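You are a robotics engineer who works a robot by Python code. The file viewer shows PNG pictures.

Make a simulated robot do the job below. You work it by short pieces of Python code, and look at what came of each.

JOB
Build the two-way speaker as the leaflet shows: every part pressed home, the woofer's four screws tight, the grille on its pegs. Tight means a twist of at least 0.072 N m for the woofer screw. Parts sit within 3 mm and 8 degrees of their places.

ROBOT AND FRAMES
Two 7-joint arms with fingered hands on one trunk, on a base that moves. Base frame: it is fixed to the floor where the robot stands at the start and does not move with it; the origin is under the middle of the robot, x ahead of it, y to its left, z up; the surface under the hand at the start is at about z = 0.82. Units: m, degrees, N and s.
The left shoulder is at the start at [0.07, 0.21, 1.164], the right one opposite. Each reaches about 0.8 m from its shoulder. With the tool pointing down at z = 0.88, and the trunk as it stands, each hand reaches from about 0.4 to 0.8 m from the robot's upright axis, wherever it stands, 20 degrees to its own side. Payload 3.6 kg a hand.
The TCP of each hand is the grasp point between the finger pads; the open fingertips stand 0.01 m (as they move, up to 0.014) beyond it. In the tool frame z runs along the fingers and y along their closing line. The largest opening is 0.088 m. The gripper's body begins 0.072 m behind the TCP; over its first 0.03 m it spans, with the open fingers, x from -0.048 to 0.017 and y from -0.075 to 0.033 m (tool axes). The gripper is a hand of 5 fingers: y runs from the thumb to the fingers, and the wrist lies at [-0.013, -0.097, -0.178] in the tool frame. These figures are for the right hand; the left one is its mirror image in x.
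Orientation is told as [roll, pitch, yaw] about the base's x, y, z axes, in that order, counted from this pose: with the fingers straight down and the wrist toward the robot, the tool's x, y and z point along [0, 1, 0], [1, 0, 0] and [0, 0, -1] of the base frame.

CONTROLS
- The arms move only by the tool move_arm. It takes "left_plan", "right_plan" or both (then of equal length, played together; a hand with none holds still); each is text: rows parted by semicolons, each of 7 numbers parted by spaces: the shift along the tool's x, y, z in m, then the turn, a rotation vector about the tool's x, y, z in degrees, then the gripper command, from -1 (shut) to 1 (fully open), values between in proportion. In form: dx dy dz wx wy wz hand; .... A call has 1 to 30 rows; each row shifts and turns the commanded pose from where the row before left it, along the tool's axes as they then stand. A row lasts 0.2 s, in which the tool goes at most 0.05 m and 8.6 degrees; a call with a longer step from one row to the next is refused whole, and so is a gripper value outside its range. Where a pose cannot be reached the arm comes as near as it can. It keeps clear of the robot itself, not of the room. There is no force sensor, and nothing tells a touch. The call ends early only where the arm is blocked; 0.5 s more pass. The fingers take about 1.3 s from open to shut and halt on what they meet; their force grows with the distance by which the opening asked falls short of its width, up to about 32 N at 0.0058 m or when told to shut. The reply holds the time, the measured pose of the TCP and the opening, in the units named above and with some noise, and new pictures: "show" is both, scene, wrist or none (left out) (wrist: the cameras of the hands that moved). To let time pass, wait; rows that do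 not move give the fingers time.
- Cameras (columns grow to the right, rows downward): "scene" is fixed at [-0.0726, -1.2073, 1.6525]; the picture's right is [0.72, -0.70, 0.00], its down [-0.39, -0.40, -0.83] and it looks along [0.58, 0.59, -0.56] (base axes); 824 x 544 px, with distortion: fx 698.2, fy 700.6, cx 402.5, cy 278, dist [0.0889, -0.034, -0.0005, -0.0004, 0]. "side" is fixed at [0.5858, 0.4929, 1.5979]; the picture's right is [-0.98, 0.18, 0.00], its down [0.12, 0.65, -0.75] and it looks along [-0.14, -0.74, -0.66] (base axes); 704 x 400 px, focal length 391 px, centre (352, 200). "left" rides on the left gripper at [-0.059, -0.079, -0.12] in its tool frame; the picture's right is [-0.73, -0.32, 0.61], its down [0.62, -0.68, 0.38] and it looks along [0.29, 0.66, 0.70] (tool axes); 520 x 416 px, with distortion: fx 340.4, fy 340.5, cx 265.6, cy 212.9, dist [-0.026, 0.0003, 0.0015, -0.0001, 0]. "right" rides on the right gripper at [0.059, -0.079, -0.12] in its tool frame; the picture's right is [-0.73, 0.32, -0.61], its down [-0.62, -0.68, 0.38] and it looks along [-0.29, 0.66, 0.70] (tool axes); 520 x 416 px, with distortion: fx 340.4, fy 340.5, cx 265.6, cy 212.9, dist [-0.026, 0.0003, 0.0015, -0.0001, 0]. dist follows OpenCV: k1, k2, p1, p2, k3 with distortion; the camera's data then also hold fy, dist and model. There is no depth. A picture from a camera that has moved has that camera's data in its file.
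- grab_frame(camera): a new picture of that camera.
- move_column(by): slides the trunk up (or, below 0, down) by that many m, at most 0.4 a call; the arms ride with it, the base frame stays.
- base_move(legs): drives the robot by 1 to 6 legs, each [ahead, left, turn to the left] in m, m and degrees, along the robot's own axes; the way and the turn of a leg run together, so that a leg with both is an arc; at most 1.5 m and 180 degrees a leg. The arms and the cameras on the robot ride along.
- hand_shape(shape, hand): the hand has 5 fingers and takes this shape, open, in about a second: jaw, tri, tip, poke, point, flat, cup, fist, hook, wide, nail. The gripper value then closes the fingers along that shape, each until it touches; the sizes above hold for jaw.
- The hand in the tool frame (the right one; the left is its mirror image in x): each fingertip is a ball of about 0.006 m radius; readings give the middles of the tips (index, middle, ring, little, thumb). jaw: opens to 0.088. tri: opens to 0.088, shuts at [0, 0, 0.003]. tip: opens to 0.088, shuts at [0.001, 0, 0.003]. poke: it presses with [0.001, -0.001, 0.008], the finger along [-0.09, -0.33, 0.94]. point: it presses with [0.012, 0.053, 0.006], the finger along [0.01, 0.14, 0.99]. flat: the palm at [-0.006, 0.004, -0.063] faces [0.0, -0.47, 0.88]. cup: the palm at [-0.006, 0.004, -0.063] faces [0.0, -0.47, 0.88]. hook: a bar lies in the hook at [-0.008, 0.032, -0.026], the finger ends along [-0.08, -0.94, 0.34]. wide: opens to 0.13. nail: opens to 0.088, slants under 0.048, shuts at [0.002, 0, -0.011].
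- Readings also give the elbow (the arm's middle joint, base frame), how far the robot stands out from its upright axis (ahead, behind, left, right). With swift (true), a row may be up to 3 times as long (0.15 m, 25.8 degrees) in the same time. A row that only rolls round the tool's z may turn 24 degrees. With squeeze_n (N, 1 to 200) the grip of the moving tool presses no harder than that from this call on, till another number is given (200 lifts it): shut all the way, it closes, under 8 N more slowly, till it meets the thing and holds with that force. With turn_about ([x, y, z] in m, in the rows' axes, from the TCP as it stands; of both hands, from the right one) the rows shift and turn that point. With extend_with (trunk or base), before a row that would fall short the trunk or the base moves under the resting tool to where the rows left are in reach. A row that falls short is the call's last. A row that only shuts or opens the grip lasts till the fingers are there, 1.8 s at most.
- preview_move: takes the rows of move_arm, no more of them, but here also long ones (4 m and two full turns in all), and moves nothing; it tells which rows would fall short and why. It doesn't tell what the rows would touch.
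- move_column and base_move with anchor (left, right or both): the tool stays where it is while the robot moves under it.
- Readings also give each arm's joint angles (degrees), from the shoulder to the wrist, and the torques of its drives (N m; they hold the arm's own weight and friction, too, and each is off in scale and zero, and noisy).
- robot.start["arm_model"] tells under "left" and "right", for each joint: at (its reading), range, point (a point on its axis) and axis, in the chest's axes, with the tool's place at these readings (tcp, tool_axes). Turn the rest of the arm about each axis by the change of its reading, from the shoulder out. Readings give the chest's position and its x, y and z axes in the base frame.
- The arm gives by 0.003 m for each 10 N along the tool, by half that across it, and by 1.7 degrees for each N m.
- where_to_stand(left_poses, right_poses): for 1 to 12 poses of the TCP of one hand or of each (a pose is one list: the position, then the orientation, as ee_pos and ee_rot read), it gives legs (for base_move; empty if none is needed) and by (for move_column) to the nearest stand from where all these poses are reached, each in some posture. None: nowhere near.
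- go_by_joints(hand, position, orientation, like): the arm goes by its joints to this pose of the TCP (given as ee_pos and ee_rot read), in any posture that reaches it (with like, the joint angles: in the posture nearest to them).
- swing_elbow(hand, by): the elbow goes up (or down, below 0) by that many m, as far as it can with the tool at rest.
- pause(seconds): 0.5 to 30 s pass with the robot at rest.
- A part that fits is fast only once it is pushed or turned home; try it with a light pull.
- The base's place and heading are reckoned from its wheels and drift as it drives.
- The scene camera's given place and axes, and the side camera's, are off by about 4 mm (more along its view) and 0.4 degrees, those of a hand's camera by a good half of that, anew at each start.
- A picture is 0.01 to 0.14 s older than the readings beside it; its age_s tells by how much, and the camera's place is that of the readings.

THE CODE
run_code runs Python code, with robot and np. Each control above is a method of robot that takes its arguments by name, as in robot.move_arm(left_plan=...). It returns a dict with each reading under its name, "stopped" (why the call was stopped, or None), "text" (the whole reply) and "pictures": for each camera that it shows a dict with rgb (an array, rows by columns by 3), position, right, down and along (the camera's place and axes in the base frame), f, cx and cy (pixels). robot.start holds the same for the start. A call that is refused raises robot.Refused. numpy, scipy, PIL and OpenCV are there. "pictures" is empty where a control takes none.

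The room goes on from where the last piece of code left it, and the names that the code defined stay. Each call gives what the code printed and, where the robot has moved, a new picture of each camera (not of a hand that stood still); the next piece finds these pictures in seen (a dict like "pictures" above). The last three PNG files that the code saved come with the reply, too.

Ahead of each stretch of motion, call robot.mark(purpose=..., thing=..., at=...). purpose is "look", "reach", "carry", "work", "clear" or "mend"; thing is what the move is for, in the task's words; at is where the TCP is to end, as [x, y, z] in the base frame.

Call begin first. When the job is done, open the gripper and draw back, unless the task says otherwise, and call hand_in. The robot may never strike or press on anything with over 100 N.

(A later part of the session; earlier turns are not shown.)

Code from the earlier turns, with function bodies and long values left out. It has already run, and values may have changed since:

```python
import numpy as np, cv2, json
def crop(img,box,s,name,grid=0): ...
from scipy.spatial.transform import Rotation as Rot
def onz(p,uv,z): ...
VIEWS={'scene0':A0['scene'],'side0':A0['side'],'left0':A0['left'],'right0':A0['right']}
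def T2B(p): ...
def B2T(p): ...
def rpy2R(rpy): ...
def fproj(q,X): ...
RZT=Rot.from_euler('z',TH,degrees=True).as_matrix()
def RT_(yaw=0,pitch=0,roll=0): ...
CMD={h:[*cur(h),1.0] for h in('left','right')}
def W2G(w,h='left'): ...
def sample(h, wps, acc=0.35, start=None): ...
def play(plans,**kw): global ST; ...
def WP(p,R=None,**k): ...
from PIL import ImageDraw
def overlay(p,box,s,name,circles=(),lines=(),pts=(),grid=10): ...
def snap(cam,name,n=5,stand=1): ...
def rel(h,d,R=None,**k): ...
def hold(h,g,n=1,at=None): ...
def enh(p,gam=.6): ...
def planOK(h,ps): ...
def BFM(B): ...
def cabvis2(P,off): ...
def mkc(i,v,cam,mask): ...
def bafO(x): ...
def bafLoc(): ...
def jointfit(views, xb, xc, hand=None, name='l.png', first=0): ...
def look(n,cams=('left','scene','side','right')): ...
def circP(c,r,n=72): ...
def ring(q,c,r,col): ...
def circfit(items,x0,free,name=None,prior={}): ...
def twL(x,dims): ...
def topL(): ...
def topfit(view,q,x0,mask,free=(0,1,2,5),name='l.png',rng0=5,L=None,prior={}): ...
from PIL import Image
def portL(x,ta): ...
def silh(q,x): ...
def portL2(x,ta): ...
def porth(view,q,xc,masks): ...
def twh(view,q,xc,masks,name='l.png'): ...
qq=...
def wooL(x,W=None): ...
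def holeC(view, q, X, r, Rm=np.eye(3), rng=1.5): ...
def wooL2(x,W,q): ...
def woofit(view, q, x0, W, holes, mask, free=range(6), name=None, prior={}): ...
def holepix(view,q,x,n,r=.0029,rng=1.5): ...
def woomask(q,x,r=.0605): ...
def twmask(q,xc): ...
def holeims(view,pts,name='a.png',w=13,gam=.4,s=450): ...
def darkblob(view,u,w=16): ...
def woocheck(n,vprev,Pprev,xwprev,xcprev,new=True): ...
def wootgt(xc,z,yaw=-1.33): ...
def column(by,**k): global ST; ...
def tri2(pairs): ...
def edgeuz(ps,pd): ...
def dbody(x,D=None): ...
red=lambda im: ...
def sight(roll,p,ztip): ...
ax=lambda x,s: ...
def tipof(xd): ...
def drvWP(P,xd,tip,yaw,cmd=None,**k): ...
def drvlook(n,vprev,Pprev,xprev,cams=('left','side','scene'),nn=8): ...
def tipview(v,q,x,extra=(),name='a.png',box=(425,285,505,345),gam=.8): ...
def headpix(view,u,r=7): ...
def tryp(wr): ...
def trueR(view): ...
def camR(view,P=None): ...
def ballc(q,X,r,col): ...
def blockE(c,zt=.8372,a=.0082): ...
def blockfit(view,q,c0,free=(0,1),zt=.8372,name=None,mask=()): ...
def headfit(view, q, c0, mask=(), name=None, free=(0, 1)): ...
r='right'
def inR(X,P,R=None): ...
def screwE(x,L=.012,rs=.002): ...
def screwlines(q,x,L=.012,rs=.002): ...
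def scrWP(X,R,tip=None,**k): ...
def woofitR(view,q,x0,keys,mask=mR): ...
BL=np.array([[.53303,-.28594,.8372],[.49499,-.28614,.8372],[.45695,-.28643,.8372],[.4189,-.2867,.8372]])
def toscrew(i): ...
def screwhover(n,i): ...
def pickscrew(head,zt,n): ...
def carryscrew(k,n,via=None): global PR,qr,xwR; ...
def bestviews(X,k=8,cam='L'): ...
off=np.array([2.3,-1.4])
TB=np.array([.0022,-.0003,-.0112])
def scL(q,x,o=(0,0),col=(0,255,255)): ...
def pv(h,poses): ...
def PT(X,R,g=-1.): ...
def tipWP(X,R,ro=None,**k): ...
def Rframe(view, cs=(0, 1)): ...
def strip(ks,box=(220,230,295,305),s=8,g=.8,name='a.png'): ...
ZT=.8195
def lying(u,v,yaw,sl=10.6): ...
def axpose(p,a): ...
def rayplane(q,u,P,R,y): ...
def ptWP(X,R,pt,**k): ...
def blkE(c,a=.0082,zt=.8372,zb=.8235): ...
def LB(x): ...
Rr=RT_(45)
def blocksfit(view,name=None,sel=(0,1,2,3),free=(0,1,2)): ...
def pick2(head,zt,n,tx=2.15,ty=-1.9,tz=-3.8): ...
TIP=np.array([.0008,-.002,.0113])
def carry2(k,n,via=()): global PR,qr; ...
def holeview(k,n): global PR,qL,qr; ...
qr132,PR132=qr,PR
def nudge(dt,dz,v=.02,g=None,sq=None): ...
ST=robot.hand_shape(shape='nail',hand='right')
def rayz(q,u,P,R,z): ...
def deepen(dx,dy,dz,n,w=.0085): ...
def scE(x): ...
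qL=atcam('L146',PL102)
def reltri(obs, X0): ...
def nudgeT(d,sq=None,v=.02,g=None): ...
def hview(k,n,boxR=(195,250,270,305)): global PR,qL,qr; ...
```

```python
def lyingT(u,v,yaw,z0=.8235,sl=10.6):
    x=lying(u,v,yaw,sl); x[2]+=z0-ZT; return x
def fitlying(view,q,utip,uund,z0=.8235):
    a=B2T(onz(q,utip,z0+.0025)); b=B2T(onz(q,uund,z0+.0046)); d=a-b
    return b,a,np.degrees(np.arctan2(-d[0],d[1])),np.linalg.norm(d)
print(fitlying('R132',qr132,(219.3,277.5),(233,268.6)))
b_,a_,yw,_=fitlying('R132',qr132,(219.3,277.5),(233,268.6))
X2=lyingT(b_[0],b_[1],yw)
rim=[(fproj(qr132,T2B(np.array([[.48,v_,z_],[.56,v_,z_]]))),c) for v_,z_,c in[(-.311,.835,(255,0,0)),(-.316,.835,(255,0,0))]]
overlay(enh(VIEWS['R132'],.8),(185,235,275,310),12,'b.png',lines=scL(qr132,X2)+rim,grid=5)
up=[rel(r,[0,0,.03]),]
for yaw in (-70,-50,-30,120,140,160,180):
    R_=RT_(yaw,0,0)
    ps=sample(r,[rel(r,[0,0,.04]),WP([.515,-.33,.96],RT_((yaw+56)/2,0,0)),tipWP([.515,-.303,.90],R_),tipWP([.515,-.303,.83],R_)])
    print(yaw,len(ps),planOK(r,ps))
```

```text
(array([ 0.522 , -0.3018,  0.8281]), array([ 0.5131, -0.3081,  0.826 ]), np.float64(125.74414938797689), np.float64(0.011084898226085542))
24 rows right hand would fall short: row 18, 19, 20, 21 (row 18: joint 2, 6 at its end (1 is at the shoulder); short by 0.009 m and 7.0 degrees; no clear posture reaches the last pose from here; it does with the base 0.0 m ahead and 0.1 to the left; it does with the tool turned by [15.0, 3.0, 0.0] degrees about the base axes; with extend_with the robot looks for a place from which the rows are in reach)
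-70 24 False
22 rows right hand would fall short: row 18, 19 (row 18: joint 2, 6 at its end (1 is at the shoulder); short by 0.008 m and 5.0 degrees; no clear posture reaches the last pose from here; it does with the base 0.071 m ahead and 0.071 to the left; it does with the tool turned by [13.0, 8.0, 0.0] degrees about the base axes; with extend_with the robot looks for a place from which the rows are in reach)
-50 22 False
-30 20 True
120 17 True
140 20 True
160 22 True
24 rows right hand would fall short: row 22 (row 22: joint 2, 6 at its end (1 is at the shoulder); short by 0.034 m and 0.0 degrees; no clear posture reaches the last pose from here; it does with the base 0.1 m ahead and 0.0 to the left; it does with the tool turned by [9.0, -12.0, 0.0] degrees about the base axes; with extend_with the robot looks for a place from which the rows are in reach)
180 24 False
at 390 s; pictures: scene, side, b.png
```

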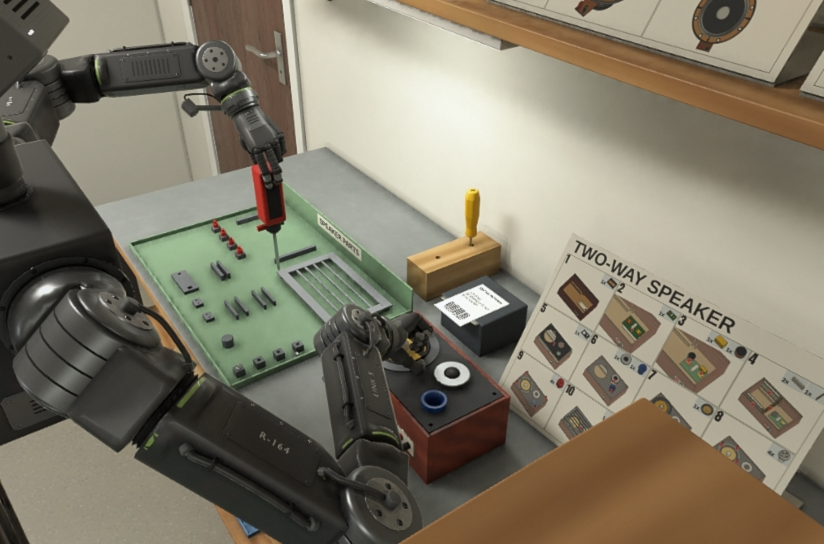

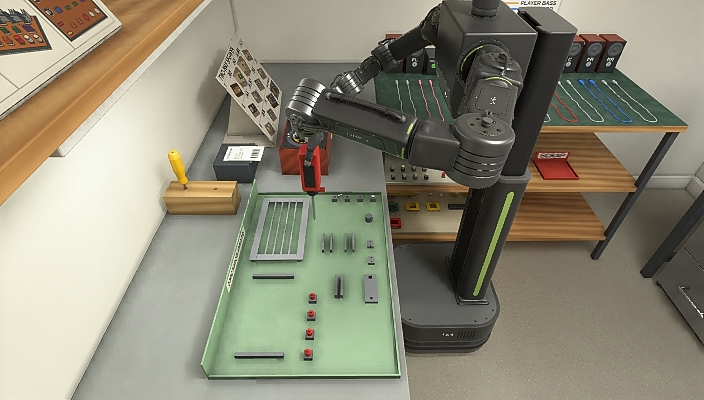

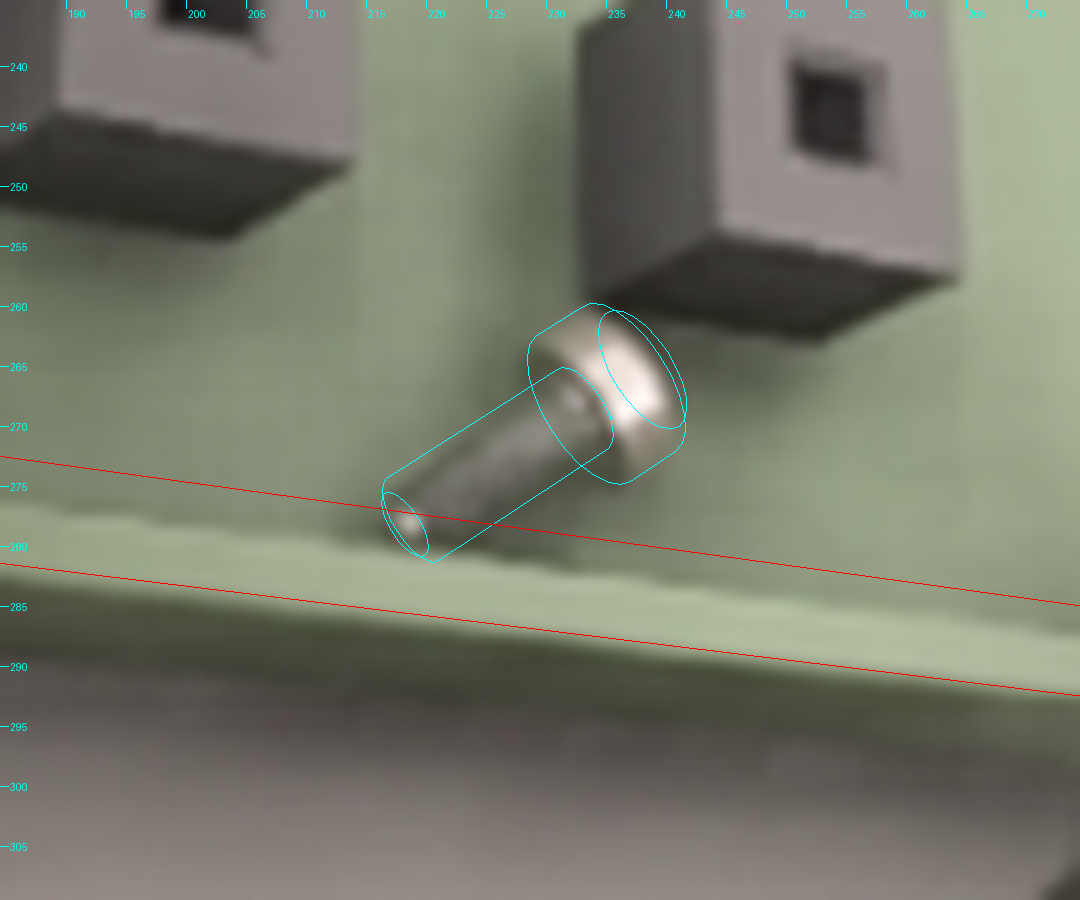

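```python
for k in ['R133','R134','R136','R137','R138','R139','R141','R144','R145']:
    v=VIEWS[k]; print(k,np.round(B2T(v['cmd'][0]),4),round(v['cmd'][2],3),np.round(Rot.from_matrix(RZT.T@v['cmd'][1]@np.linalg.inv(rpy2R([0,0,0]))).as_euler('xyz',degrees=True),1),v['tips'][0],v['tips'][4])
print([W2G(w,r) for w in(.009,.012,.015,.02)])
print([k for k in VIEWS if k.startswith('R13')])
strip(['R134','R136','R137'],box=(215,240,285,300),s=7)
# top map of the tray from left camera
def ortho(view,q,u0,u1,v0,v1,z,s=4000,name='b.png',g=.8):
    us=np.arange(u0,u1,1/s); vs=np.arange(v1,v0,-1/s); U,V=np.meshgrid(us,vs)
    p=fproj(q,T2B(np.c_[U.ravel(),V.ravel(),np.full(U.size,z)])).astype(np.float32)
    src=enh(VIEWS[view],g); src=src['rgb'] if isinstance(src,dict) else src
    im=cv2.remap(np.asarray(src).astype(np.uint8),p[:,0].reshape(U.shape),p[:,1].reshape(U.shape),cv2.INTER_CUBIC)
    im=Image.fromarray(im); d=ImageDraw.Draw(im); st=.02 if u1-u0>.1 else .005
    for u in np.arange(np.ceil(u0/st)*st,u1,st): d.line([((u-u0)*s,0),((u-u0)*s,8)],fill=(0,255,255)); d.text(((u-u0)*s+2,8),'%.3f'%u,fill=(0,255,255))
    for v in np.arange(np.ceil(v0/st)*st,v1,st): d.line([(0,(v1-v)*s),(8,(v1-v)*s)],fill=(0,255,255)); d.text((10,(v1-v)*s),'%.3f'%v,fill=(0,255,255))
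    im.save(name); return im
qq=dict(qL); qq['cx']+=off[0]; qq['cy']+=off[1]
ortho('L149',qq,.37,.63,-.33,-.10,.8235);
```

```text
Traceback (most recent call last):
  File "code297", line 2, in <module>
    v=VIEWS[k]; print(k,np.round(B2T(v['cmd'][0]),4),round(v['cmd'][2],3),np.round(Rot.from_matrix(RZT.T@v['cmd'][1]@np.linalg.inv(rpy2R([0,0,0]))).as_euler('xyz',degrees=True),1),v['tips'][0],v['tips'][4])
                                                           ~~~~~~~~^^^
IndexError: list index out of range
at 390 s; pictures: none, as the robot has not moved
```

```python
for k in ['R133','R134','R136','R137','R138','R139','R141','R144','R145']:
    v=VIEWS[k]; print(k,round(v['t'],1),np.round(B2T(v['cmd'][0]),4),np.round(Rot.from_matrix(RZT.T@v['cmd'][1]@np.linalg.inv(rpy2R([0,0,0]))).as_euler('xyz',degrees=True),1),v['tips'][0],v['tips'][4])
print([W2G(w,r) for w in(.009,.012,.015,.02)])
print([k for k in VIEWS if k.startswith('R13')])
strip(['R134','R136','R137'],box=(215,240,285,300),s=7)
def ortho(view,q,u0,u1,v0,v1,z,s=4000,name='b.png',g=.8):
    us=np.arange(u0,u1,1/s); vs=np.arange(v1,v0,-1/s); U,V=np.meshgrid(us,vs)
    p=fproj(q,T2B(np.c_[U.ravel(),V.ravel(),np.full(U.size,z)])).astype(np.float32)
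    src=enh(VIEWS[view],g); src=src['rgb'] if isinstance(src,dict) else src
    im=cv2.remap(np.asarray(src).astype(np.uint8),p[:,0].reshape(U.shape),p[:,1].reshape(U.shape),cv2.INTER_CUBIC)
    im=Image.fromarray(im); d=ImageDraw.Draw(im); st=.02 if u1-u0>.1 else .005
    for u in np.arange(np.ceil(u0/st)*st,u1,st): d.line([((u-u0)*s,0),((u-u0)*s,8)],fill=(0,255,255)); d.text(((u-u0)*s+2,8),'%.3f'%u,fill=(0,255,255))
    for v in np.arange(np.ceil(v0/st)*st,v1,st): d.line([(0,(v1-v)*s),(8,(v1-v)*s)],fill=(0,255,255)); d.text((10,(v1-v)*s),'%.3f'%v,fill=(0,255,255))
    im.save(name); return im
qq=dict(qL); qq['cx']+=off[0]; qq['cy']+=off[1]
ortho('L149',qq,.37,.63,-.33,-.10,.8235);
```

```text
Traceback (most recent call last):
  File "code298", line 2, in <module>
    v=VIEWS[k]; print(k,round(v['t'],1),np.round(B2T(v['cmd'][0]),4),np.round(Rot.from_matrix(RZT.T@v['cmd'][1]@np.linalg.inv(rpy2R([0,0,0]))).as_euler('xyz',degrees=True),1),v['tips'][0],v['tips'][4])
                        ~~~~~^^^^^^^^^^
TypeError: type NoneType doesn't define __round__ method
at 390 s; pictures: none, as the robot has not moved
```

```python
def ortho(view,q,u0,u1,v0,v1,z,s=4000,name='b.png',g=.8):
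    us=np.arange(u0,u1,1/s); vs=np.arange(v1,v0,-1/s); U,V=np.meshgrid(us,vs)
    p=fproj(q,T2B(np.c_[U.ravel(),V.ravel(),np.full(U.size,z)])).astype(np.float32)
    src=enh(VIEWS[view],g); src=src['rgb'] if isinstance(src,dict) else src
    im=cv2.remap(np.asarray(src).astype(np.uint8),p[:,0].reshape(U.shape),p[:,1].reshape(U.shape),cv2.INTER_CUBIC)
    im=Image.fromarray(im); d=ImageDraw.Draw(im); st=.02 if u1-u0>.1 else .005
    for u in np.arange(np.ceil(u0/st)*st,u1,st): d.line([((u-u0)*s,0),((u-u0)*s,8)],fill=(0,255,255)); d.text(((u-u0)*s+2,8),'%.3f'%u,fill=(0,255,255))
    for v in np.arange(np.ceil(v0/st)*st,v1,st): d.line([(0,(v1-v)*s),(8,(v1-v)*s)],fill=(0,255,255)); d.text((10,(v1-v)*s),'%.3f'%v,fill=(0,255,255))
    im.save(name); return im
qq=dict(qL); qq['cx']+=off[0]; qq['cy']+=off[1]
ortho('L149',qq,.37,.63,-.33,-.10,.8235);
print([W2G(w,r) for w in(.009,.012,.015,.02)])
print([k for k in VIEWS if k.startswith('R13')])
strip(['R134','R136','R137'],box=(215,240,285,300),s=7)
for k in ['R133','R134','R136','R137','R138','R139','R141','R144','R145']:
    v=VIEWS[k]; print(k,np.round(B2T(v['cmd'][0]),4),np.round(Rot.from_matrix(RZT.T@v['cmd'][1]@np.linalg.inv(rpy2R([0,0,0]))).as_euler('xyz',degrees=True),1),v['tips'])
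```

```text
[-0.7954545454545454, -0.7272727272727273, -0.6590909090909091, -0.5454545454545454]
['R130c', 'R130', 'R130b', 'R131', 'R132', 'R133', 'R134', 'R135c', 'R136', 'R137c', 'R137', 'R138', 'R139']
R133 [ 0.46   -0.2878  0.8489] [ 0.  0. 90.] [[-0.0003, 0.0119, 0.0023], [-0.0074, -0.0028, -0.0397], [-0.0218, -0.0061, -0.0473], [-0.031, -0.0076, -0.0524], [-0.0003, -0.0143, 0.0016]]
R134 [ 0.4583 -0.2857  0.844 ] [ 0.  0. 90.] [[0.0013, 0.0125, 0.0031], [-0.0071, -0.0039, -0.0389], [-0.0218, -0.0061, -0.0473], [-0.031, -0.0076, -0.0524], [0.0006, -0.0142, 0.0028]]
R136 [ 0.4611 -0.2872  0.8356] [ 0.  0. 45.] [[0.0016, 0.0132, -0.0105], [-0.0066, -0.0037, -0.0399], [-0.0204, -0.0064, -0.0459], [-0.031, -0.0072, -0.0518], [0.0021, -0.0136, -0.0122]]
R137 [ 0.4605 -0.2869  0.8501] [ 0.  0. 45.] [[0.0027, 0.0069, -0.0103], [-0.0065, -0.0033, -0.0465], [-0.0207, -0.0046, -0.0512], [-0.0305, -0.0055, -0.0569], [0.002, -0.0098, -0.0106]]
R138 [ 0.4553 -0.281   0.8441] [ 0.  0. 45.] [[0.0027, 0.0069, -0.0103], [-0.0065, -0.0023, -0.045], [-0.0207, -0.0046, -0.0512], [-0.0313, -0.0063, -0.0564], [0.002, -0.0098, -0.0106]]
R139 [ 0.4565 -0.2819  0.8393] [ 0.  0. 45.] [[0.0043, 0.0038, -0.01], [-0.0069, -0.0032, -0.0405], [-0.0216, -0.0058, -0.0481], [-0.0301, -0.0079, -0.0529], [0.0012, -0.0055, -0.0118]]
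R141 [ 0.464  -0.288   0.8345] [30.   0.  55.5] [[0.0027, 0.0143, -0.0095], [-0.0069, -0.0027, -0.0385], [-0.0206, -0.0064, -0.0477], [-0.0296, -0.0066, -0.0521], [0.0023, -0.0144, -0.012]]
R144 [ 0.4611 -0.2865  0.8394] [30.  0. 55.] [[0.0035, 0.0058, -0.0105], [-0.0069, -0.003, -0.0426], [-0.0215, -0.0048, -0.0489], [-0.0312, -0.0071, -0.0544], [0.002, -0.0128, -0.0127]]
R145 [ 0.5251 -0.4351  0.8448] [-40.   0.  60.] [[0.0029, 0.005, -0.01], [-0.0069, -0.003, -0.0426], [-0.0215, -0.0048, -0.0489], [-0.0312, -0.0071, -0.0544], [0.0019, -0.0119, -0.0112]]
at 390 s; pictures: b.png, a.png
```

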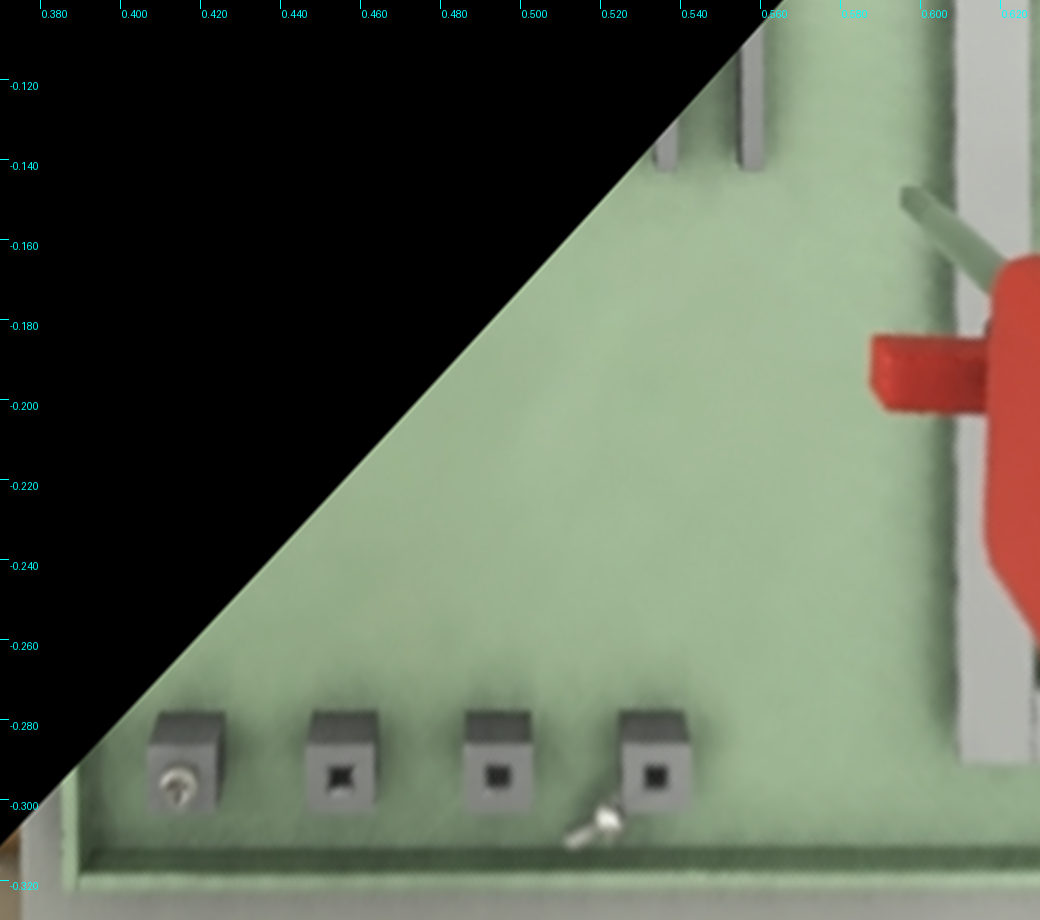

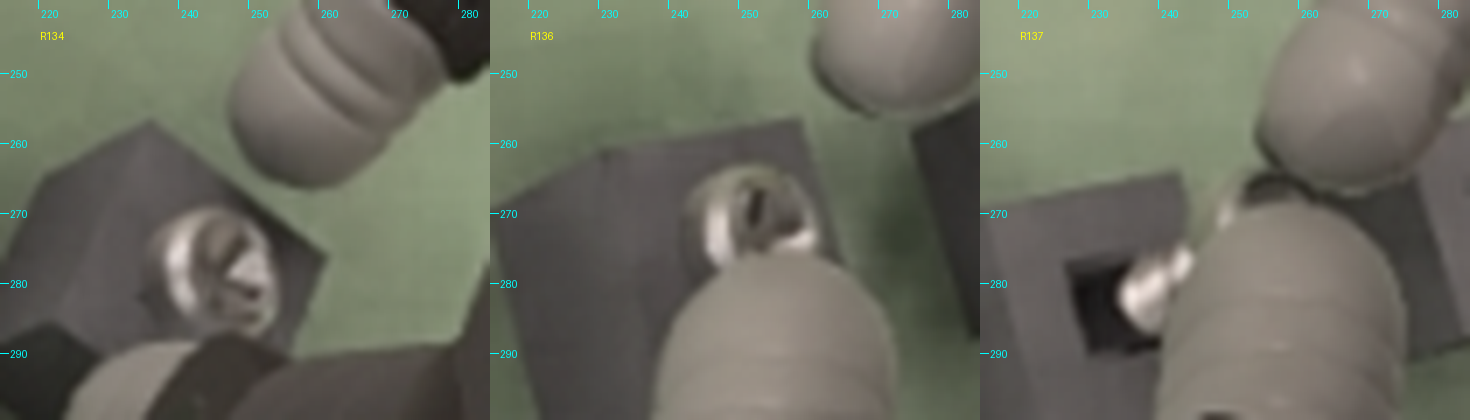

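```python
R45=RT_(45,0,0); H4=BL[3]+[.0041,-.0008,-.0016]
robot.mark(purpose='reach',thing='woofer screw',at=list(T2B(H4)))
ps=sample(r,[rel(r,[0,0,.032],v=.1,b=.015),WP([.53,-.44,.965],RT_(52,0,-22),b=.05),WP(H4+[0,0,.05],R45,b=.035),WP(H4+[0,0,.008],R45,v=.12,b=.003),WP(H4,R45,v=.035)])
print(len(ps),[np.round(B2T(p[0]),3).tolist() for p in ps])
if planOK(r,ps):
    play({r:ps}); look(150,('right',)); PR,qr=blocksfit('R150',sel=(2,3)); print(PR,inR(BL[3],PR))
    P136,q136=blocksfit('R136',sel=(1,2)); print(inR(BL[2],P136,R45))
    strip(['R136','R150'],box=(215,240,285,300),s=10)
```

```text
15 [[0.639, -0.538, 0.932], [0.638, -0.537, 0.949], [0.625, -0.526, 0.958], [0.6, -0.503, 0.96], [0.569, -0.475, 0.962], [0.539, -0.446, 0.961], [0.513, -0.415, 0.951], [0.49, -0.383, 0.936], [0.468, -0.352, 0.919], [0.446, -0.321, 0.903], [0.429, -0.296, 0.889], [0.423, -0.288, 0.868], [0.423, -0.288, 0.849], [0.423, -0.288, 0.84], [0.423, -0.288, 0.836]]
TEXT: ["right joints allow a turn about the tool's z of: [10.0, -60.0]"]
right t 393.3 T [ 0.4203 -0.2874  0.8366] rpy [-0.2  0.2 45.1] err mm [-2.7  0.1  1. ] deg [-0.3 -0.   0.1] w 0.0158 chest 1.2329 
   q [60.6, 6.3, -108.4, 109.9, 18.7, -69.7, 75.7] 
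   tq [9.48, -3.25, 5.28, 2.7, -0.32, 0.15, 0.01] stopped None
R150 tool by cam pose [ 0.422  -0.2874  0.8354] minus cmd [-1.   0.1 -0.2] [-0.36 -0.05  0.07]
edgefit [-1.04 -0.26  1.65] n 59 med 0.07 sd [4.89 1.39 7.48]
[ 0.4222 -0.2871  0.8344] [ 2.6173 -2.0117 -2.8481]
edgefit [ 0.25  0.44 -1.12] n 56 med 0.07 sd [ 6.6   1.84 10.14]
[ 1.2782 -1.5278 -0.2988]
at 393 s; pictures: scene, right, side, a.png
```

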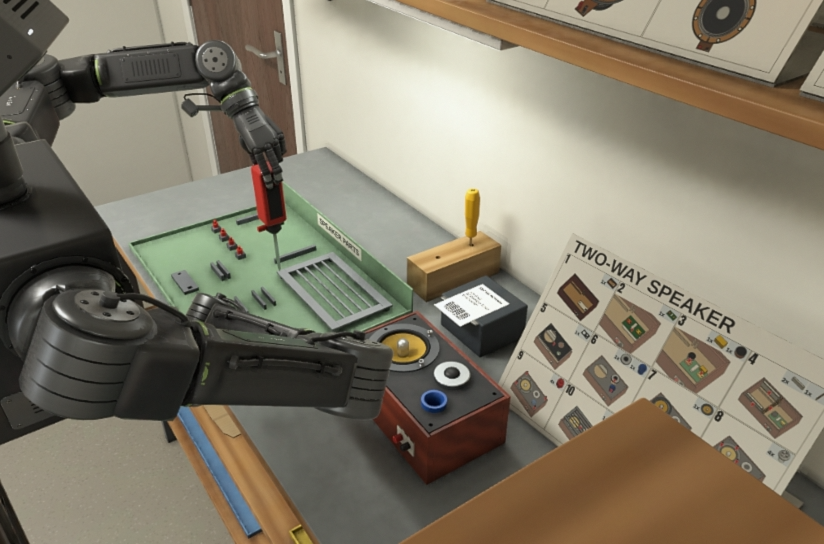

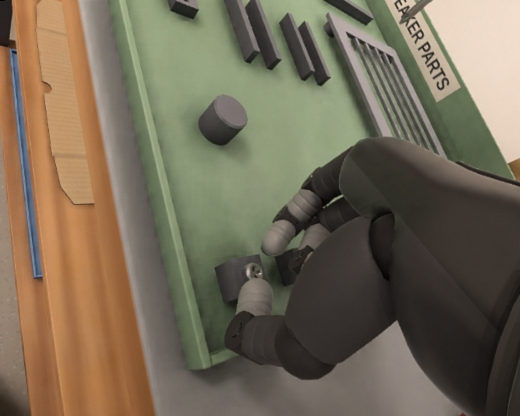

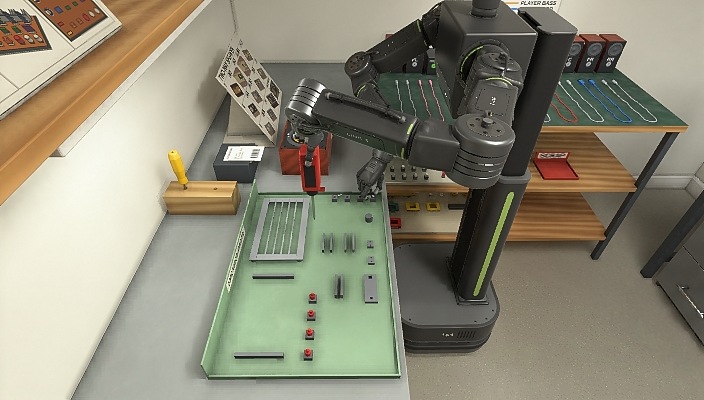

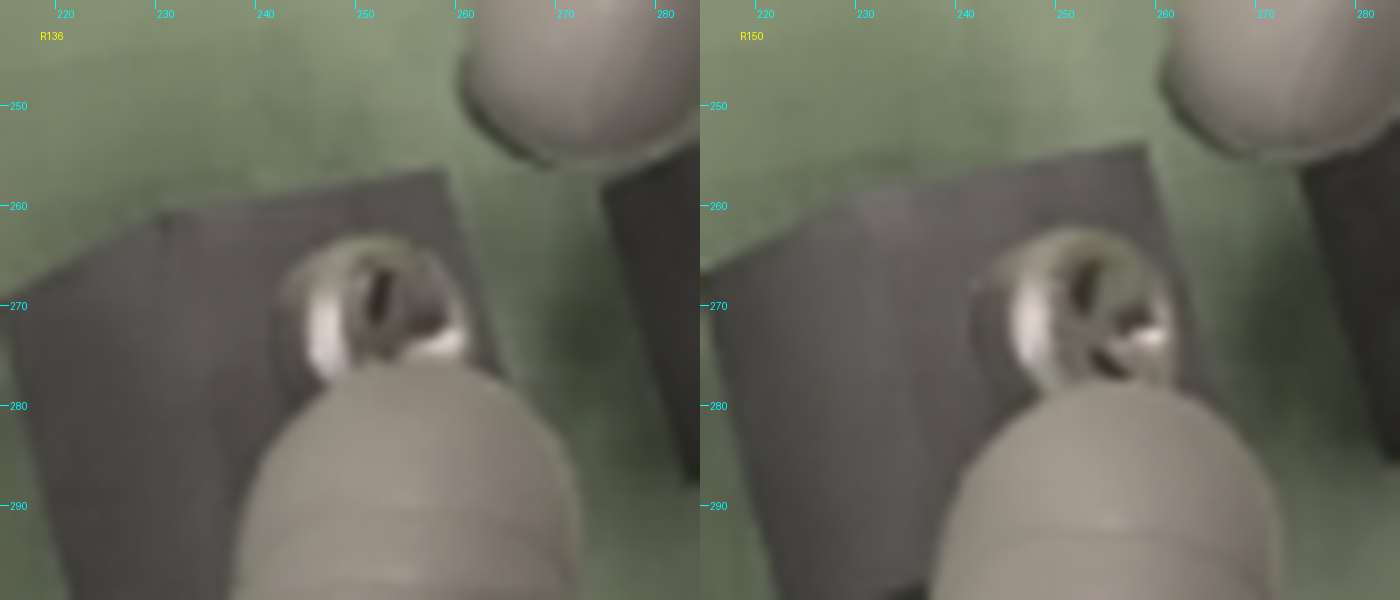

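```python
PR,qr=blocksfit('R150',sel=(2,3),free=(0,1)); print(PR,inR(BL[3],PR))
P136,q136=blocksfit('R136',sel=(1,2),free=(0,1)); print(P136,inR(BL[2],P136,R45))
for k in['R136','R137c','R137','R150']: print(k,B2T(VIEWS[k]['cmd'][0]),trueR(k))
print((VIEWS['R137c']['cmd'][0]-VIEWS['R136']['cmd'][0])@R45*1000)
for v,q,P,b in(('R136',q136,P136,2),('R150',qr,PR,3)):
    print(rayz(q,{'R136':(254.6,270.6),'R150':(255.4,270.1)}[v],P,R45,inR(BL[b],P,R45)[2]/1000-.0042)*1000)
strip(['R137c','R137'],box=(215,240,285,300),s=10)
```

```text
edgefit [0.04 0.04] n 59 med 0.09 sd [0.18 0.18]
[ 0.4211 -0.2874  0.836 ] [ 2.0714 -1.0355 -1.1978]
edgefit [-0.47  0.24] n 56 med 0.07 sd [0.18 0.15]
[ 0.4597 -0.2861  0.8358] [ 1.6482 -2.1821 -1.4164]
R136 [ 0.4611 -0.2872  0.8356] [ 0.4592 -0.2858  0.8358]
R137c [ 0.4605 -0.2869  0.8326] [ 0.4573 -0.2859  0.8331]
R137 [ 0.4605 -0.2869  0.8501] [ 0.4582 -0.2867  0.851 ]
R150 [ 0.423  -0.2875  0.8356] [ 0.4211 -0.2874  0.836 ]
[ 0.6 -0.2  3. ]
[ 2.6943 -1.085  -5.6164]
[ 2.3317 -0.4794 -5.3978]
at 393 s; pictures: a.png
```

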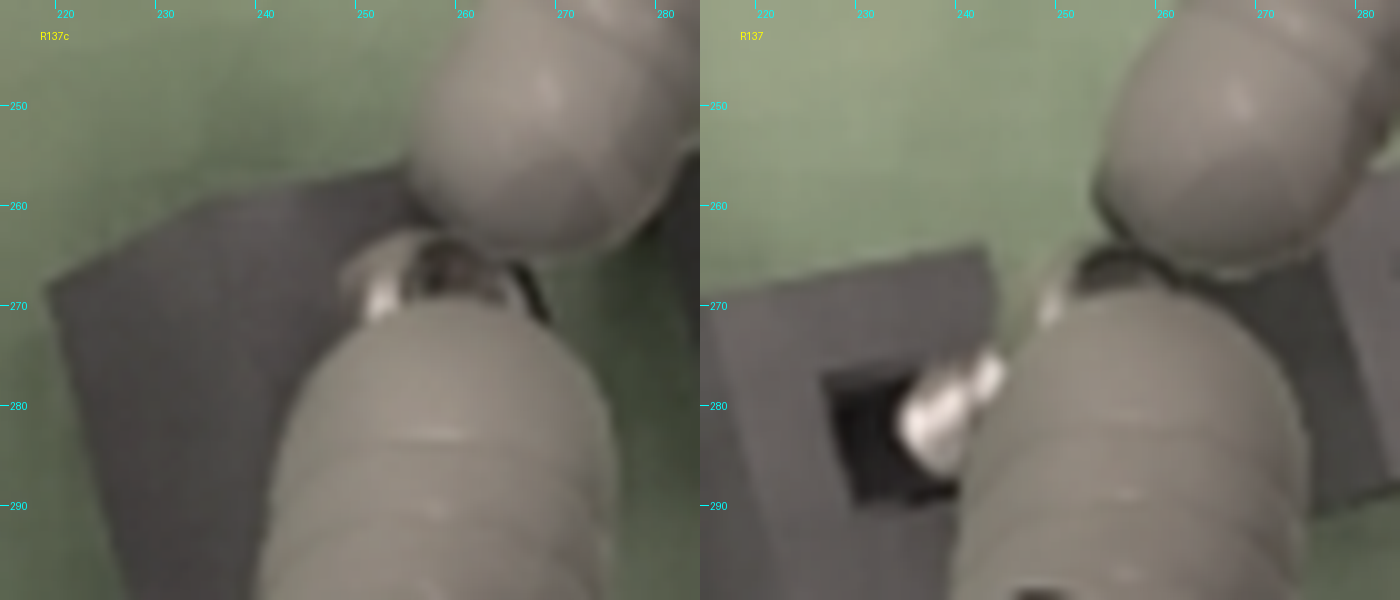

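```python
d=B2T(CMD[r][1]@np.array([.0005,.0002,0])); 
ps=sample(r,[rel(r,d+[0,0,-.0012],v=.02,b=.0007),rel(r,d+[0,0,-.0031],v=.02)]); ps+=hold(r,-1.,1,at=ps[-1])
R4=RT_(45,0,30); TIP4=np.array([.0004,-.0014,.0103]); L4=np.array([.481,-.223,.8235+.001])
st=ps[-1]; p0=B2T(st[0])
ps2=sample(r,[WP(p0+[0,0,.0185],R45,v=.035,b=.002),ptWP([.468,-.237,.839],RT_(45,0,24),TIP4,v=.12,b=.015),ptWP(L4+[0,0,.002],R4,TIP4,v=.08,b=.002),ptWP(L4+[0,0,-.0025],R4,TIP4,v=.025)],acc=.3,start=st)
print(len(ps2),[np.round(B2T(p[0]),3).tolist() for p in ps2])
if planOK(r,ps+ps2):
    play({r:ps},squeeze_n=4); snap('right','R151c',n=2); print(ST['right_fingertips'][0],ST['right_fingertips'][4])
    strip(['R137c','R151c'],box=(215,240,285,300),s=10)
```

```text
11 [[0.423, -0.287, 0.837], [0.423, -0.287, 0.844], [0.423, -0.287, 0.851], [0.428, -0.282, 0.851], [0.437, -0.274, 0.85], [0.451, -0.261, 0.849], [0.466, -0.248, 0.848], [0.476, -0.239, 0.845], [0.485, -0.23, 0.838], [0.488, -0.227, 0.834], [0.488, -0.227, 0.83]]
TEXT: ["right joints allow a turn about the tool's z of: [10.0, -60.0]"]
right t 395.1 T [ 0.4218 -0.2869  0.8337] rpy [-0.2  0.2 45.1] err mm [-0.9  0.1  1.2] deg [-0.3 -0.   0.1] w 0.0052 chest 1.2329 
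   q [60.3, 6.2, -108.5, 109.5, 18.5, -69.5, 75.7] 
   tq [9.43, -2.42, 4.42, 2.6, -0.24, 0.11, 0.01] stopped None
R151c tool by cam pose [ 0.4214 -0.2846  0.8348] minus cmd [-1.4  2.4  2.3] [-0.39 -0.06  0.07]
[0.0032, 0.0058, -0.0118] [0.0026, -0.011, -0.0121]
at 395 s; pictures: scene, right, side, a.png
```

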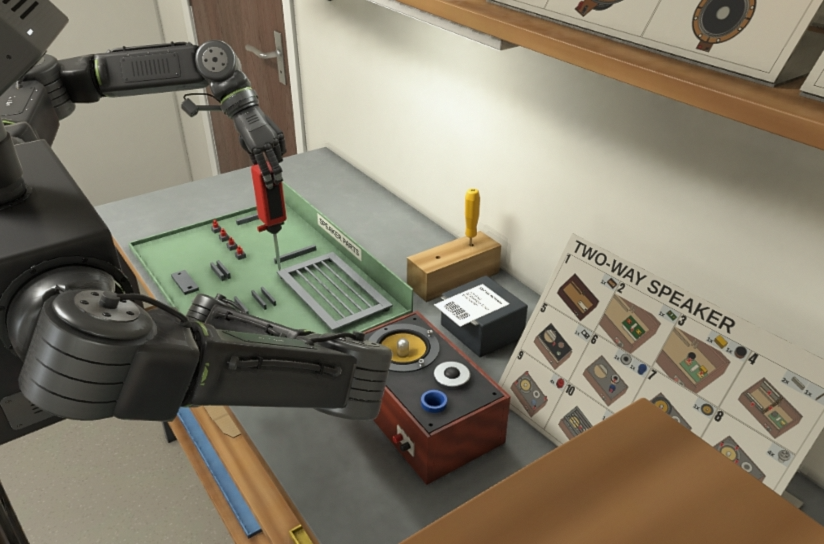

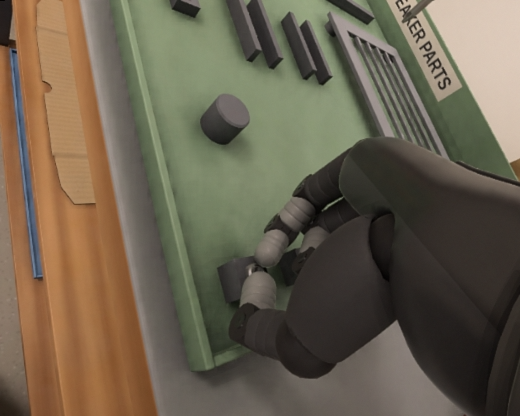

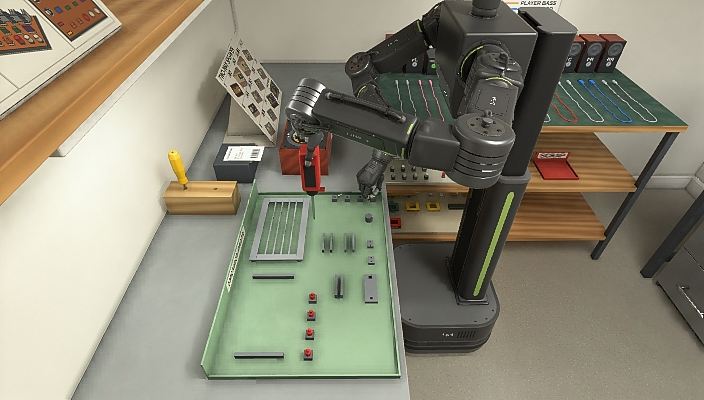

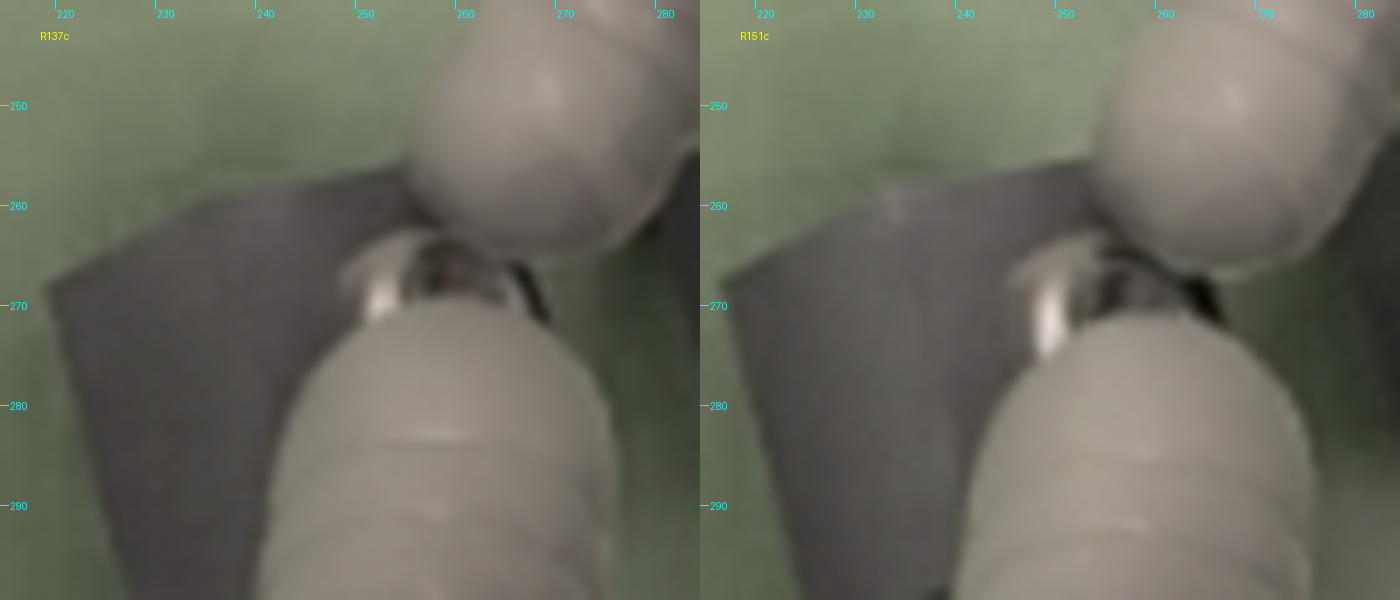

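```python
for v,b,sel in(('R137c',2,(1,2)),('R151c',3,(2,3)),('R150',3,(2,3)),('R136',2,(1,2))):
    P,q=blocksfit(v,sel=sel,free=(0,1)); print(v,P,inR(BL[b],P,R45),VIEWS[v]['tips'][0],VIEWS[v]['tips'][4])
import cv2
def flow(a,b,box):
    A=cv2.cvtColor(np.asarray(VIEWS[a]['rgb']).astype(np.uint8),cv2.COLOR_RGB2GRAY).astype(np.float32); B=cv2.cvtColor(np.asarray(VIEWS[b]['rgb']).astype(np.uint8),cv2.COLOR_RGB2GRAY).astype(np.float32)
    x0,y0,x1,y1=box; m=np.zeros(A.shape,np.uint8); m[y0:y1,x0:x1]=1; W=np.array([[1,0,x0],[0,1,y0]],np.float32)
    _,W=cv2.findTransformECC(A[y0:y1,x0:x1],B,W,cv2.MOTION_TRANSLATION,(3,100,1e-5),None,3); return W[:,2]-[x0,y0]
def campos_rel(a,b,P,q):
    # 3D shift of hand between views a and b from features on the tray floor / edges
    A=cv2.cvtColor(np.asarray(VIEWS[a]['rgb']).astype(np.uint8),cv2.COLOR_RGB2GRAY); B=cv2.cvtColor(np.asarray(VIEWS[b]['rgb']).astype(np.uint8),cv2.COLOR_RGB2GRAY)
    return A,B
for bx in[(195,90,252,148),(212,252,240,300),(220,5,335,90),(180,330,225,380)]: print(bx,flow('R150','R151c',bx))
for X in([.431,-.207,.84],BL[3],[.5,-.13,.835],[.39,-.312,.835]):
    X=np.array(X); print(fproj(qr,T2B(X))[0],np.array([(fproj(qr,T2B(X-e*.001))[0]-fproj(qr,T2B(X))[0]) for e in np.eye(3)]).T.round(2).tolist())
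```

```text
edgefit [-1.29  0.06] n 45 med 0.05 sd [0.2  0.16]
R137c [ 0.4586 -0.2859  0.8331] [ 0.784  -1.4921 -4.0633] [0.0032, 0.0075, -0.0107] [0.0021, -0.0113, -0.0115]
edgefit [0.61 1.1 ] n 50 med 0.05 sd [0.19 0.18]
R151c [ 0.421  -0.2869  0.8343] [ 1.595  -1.3761 -2.9461] [0.0032, 0.0058, -0.0118] [0.0026, -0.011, -0.0121]
edgefit [0.04 0.04] n 59 med 0.09 sd [0.18 0.18]
R150 [ 0.4211 -0.2874  0.836 ] [ 2.0714 -1.0355 -1.1978] [0.0022, 0.0137, -0.0097] [0.0027, -0.0143, -0.0125]
edgefit [-0.47  0.24] n 56 med 0.07 sd [0.18 0.15]
R136 [ 0.4597 -0.2861  0.8358] [ 1.6482 -2.1821 -1.4164] [0.0016, 0.0132, -0.0105] [0.0021, -0.0136, -0.0122]
(195, 90, 252, 148) [ 2.0274 -0.9596]
(212, 252, 240, 300) [ 2.2179 -0.0177]
(220, 5, 335, 90) [ 1.7058 -0.9597]
(180, 330, 225, 380) [2.87   1.1174]
[228.5608 120.0059] [[-1.57, 0.5, -1.02], [-0.26, 1.63, 1.1]]
[249.8075 273.9849] [[-1.76, 0.63, -1.3], [0.38, 2.2, 0.58]]
[274.6925  47.5015] [[-1.0, 0.41, -0.86], [-0.39, 1.08, 0.98]]
[205.0262 354.5663] [[-2.33, 0.66, -1.3], [0.87, 2.78, 0.24]]
at 395 s; pictures: none, as the robot has not moved
```

```python
p0=CMD[r][0]; R_=CMD[r][1]; gw=W2G(.0105,r); d=B2T(R_@np.array([.0003,0,0]))
f=lambda a,z,g:(p0+T2B(d*a+[0,0,z/1000]),R_,g)
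play({r:[f(.5,-.3,gw),f(1,-.9,gw),f(1,-1.3,gw),f(1,-1.3,gw),f(1,-1.3,-1.)]},squeeze_n=4); snap('right','R152c',n=2); print(ST['right_fingertips'][0],ST['right_fingertips'][4])
P,q=blocksfit('R152c',sel=(2,3),free=(0,1)); print(P,inR(BL[3],P,R45))
strip(['R137c','R152c'],box=(215,240,285,300),s=10)
```

```text
TEXT: ["right joints allow a turn about the tool's z of: [10.0, -60.0]"]
right t 397.9 T [ 0.4203 -0.2871  0.8337] rpy [-0.2  0.2 45.1] err mm [-2.2 -0.3  2.5] deg [-0.3 -0.   0.1] w 0.005 chest 1.2329 
   q [60.2, 6.2, -108.6, 109.4, 18.3, -69.4, 75.7] 
   tq [9.46, -2.01, 4.37, 2.32, -0.31, 0.09, -0.01] stopped None
R152c tool by cam pose [ 0.4207 -0.2857  0.8338] minus cmd [-1.9  1.   2.6] [-0.37 -0.12  0.12]
[0.0036, 0.006, -0.011] [0.0026, -0.011, -0.0121]
edgefit [0.44 0.33] n 44 med 0.07 sd [0.19 0.18]
[ 0.4201 -0.2867  0.8338] [ 0.8625 -0.8037 -3.4455]
at 398 s; pictures: scene, side, a.png
```

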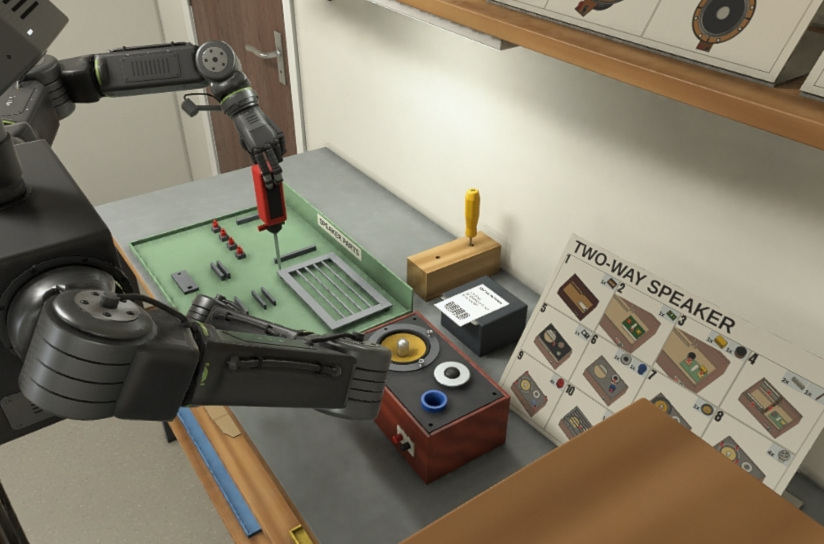

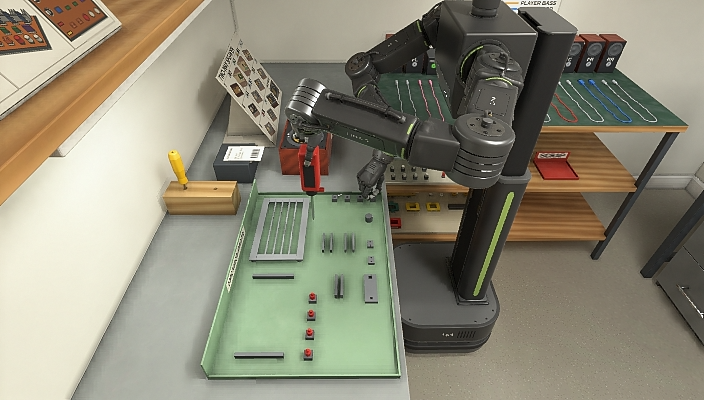

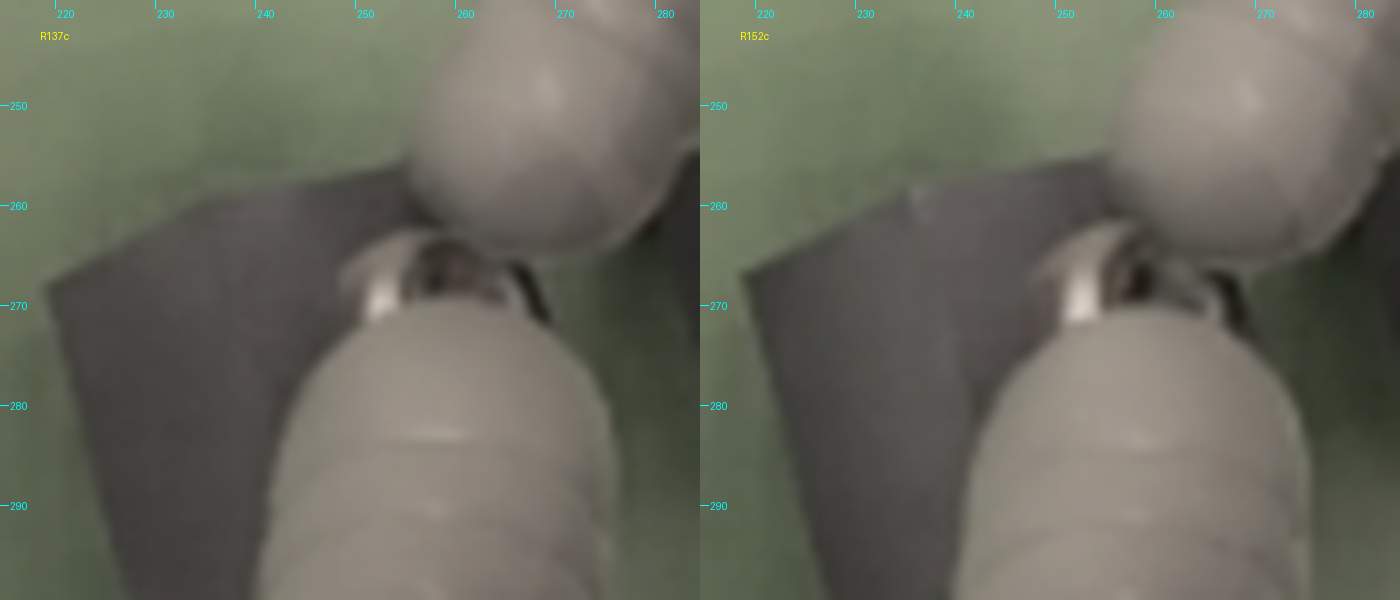

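```python
p0=B2T(CMD[r][0])
ps2=sample(r,[WP(p0+[0,0,.021],R45,v=.035,b=.002),ptWP([.468,-.237,.839],RT_(45,0,24),TIP4,v=.12,b=.015),ptWP(L4+[0,0,.002],R4,TIP4,v=.08,b=.002),ptWP(L4+[0,0,-.0025],R4,TIP4,v=.025)],acc=.3)
robot.mark(purpose='carry',thing='woofer screw',at=list(ps2[-1][0]))
play({r:ps2}); look(153,('right',)); print(ST['right_fingertips'][0],ST['right_fingertips'][4])
strip(['R137','R153'],box=(205,240,285,305),s=9)
```

```text
TEXT: ["right joints allow a turn about the tool's z of: [100.0, -10.0]"]
right t 400.6 T [ 0.486  -0.2261  0.832 ] rpy [29.7  0.1 45.3] err mm [-2.3  0.8  2.3] deg [-0.3 -0.1  0.3] w 0.0016 chest 1.2329 
   q [59.6, 6.7, -100.8, 85.0, 48.9, -29.3, 58.3] 
   tq [10.18, -2.14, 4.72, 2.76, -0.02, 0.35, -0.02] stopped None
R153 tool by cam pose [ 0.4859 -0.2268  0.8324] minus cmd [-2.5  0.1  2.7] [-0.33 -0.23  0.29]
[0.0028, 0.0048, -0.01] [0.0025, -0.0094, -0.0123]
at 401 s; pictures: scene, right, side, a.png
```

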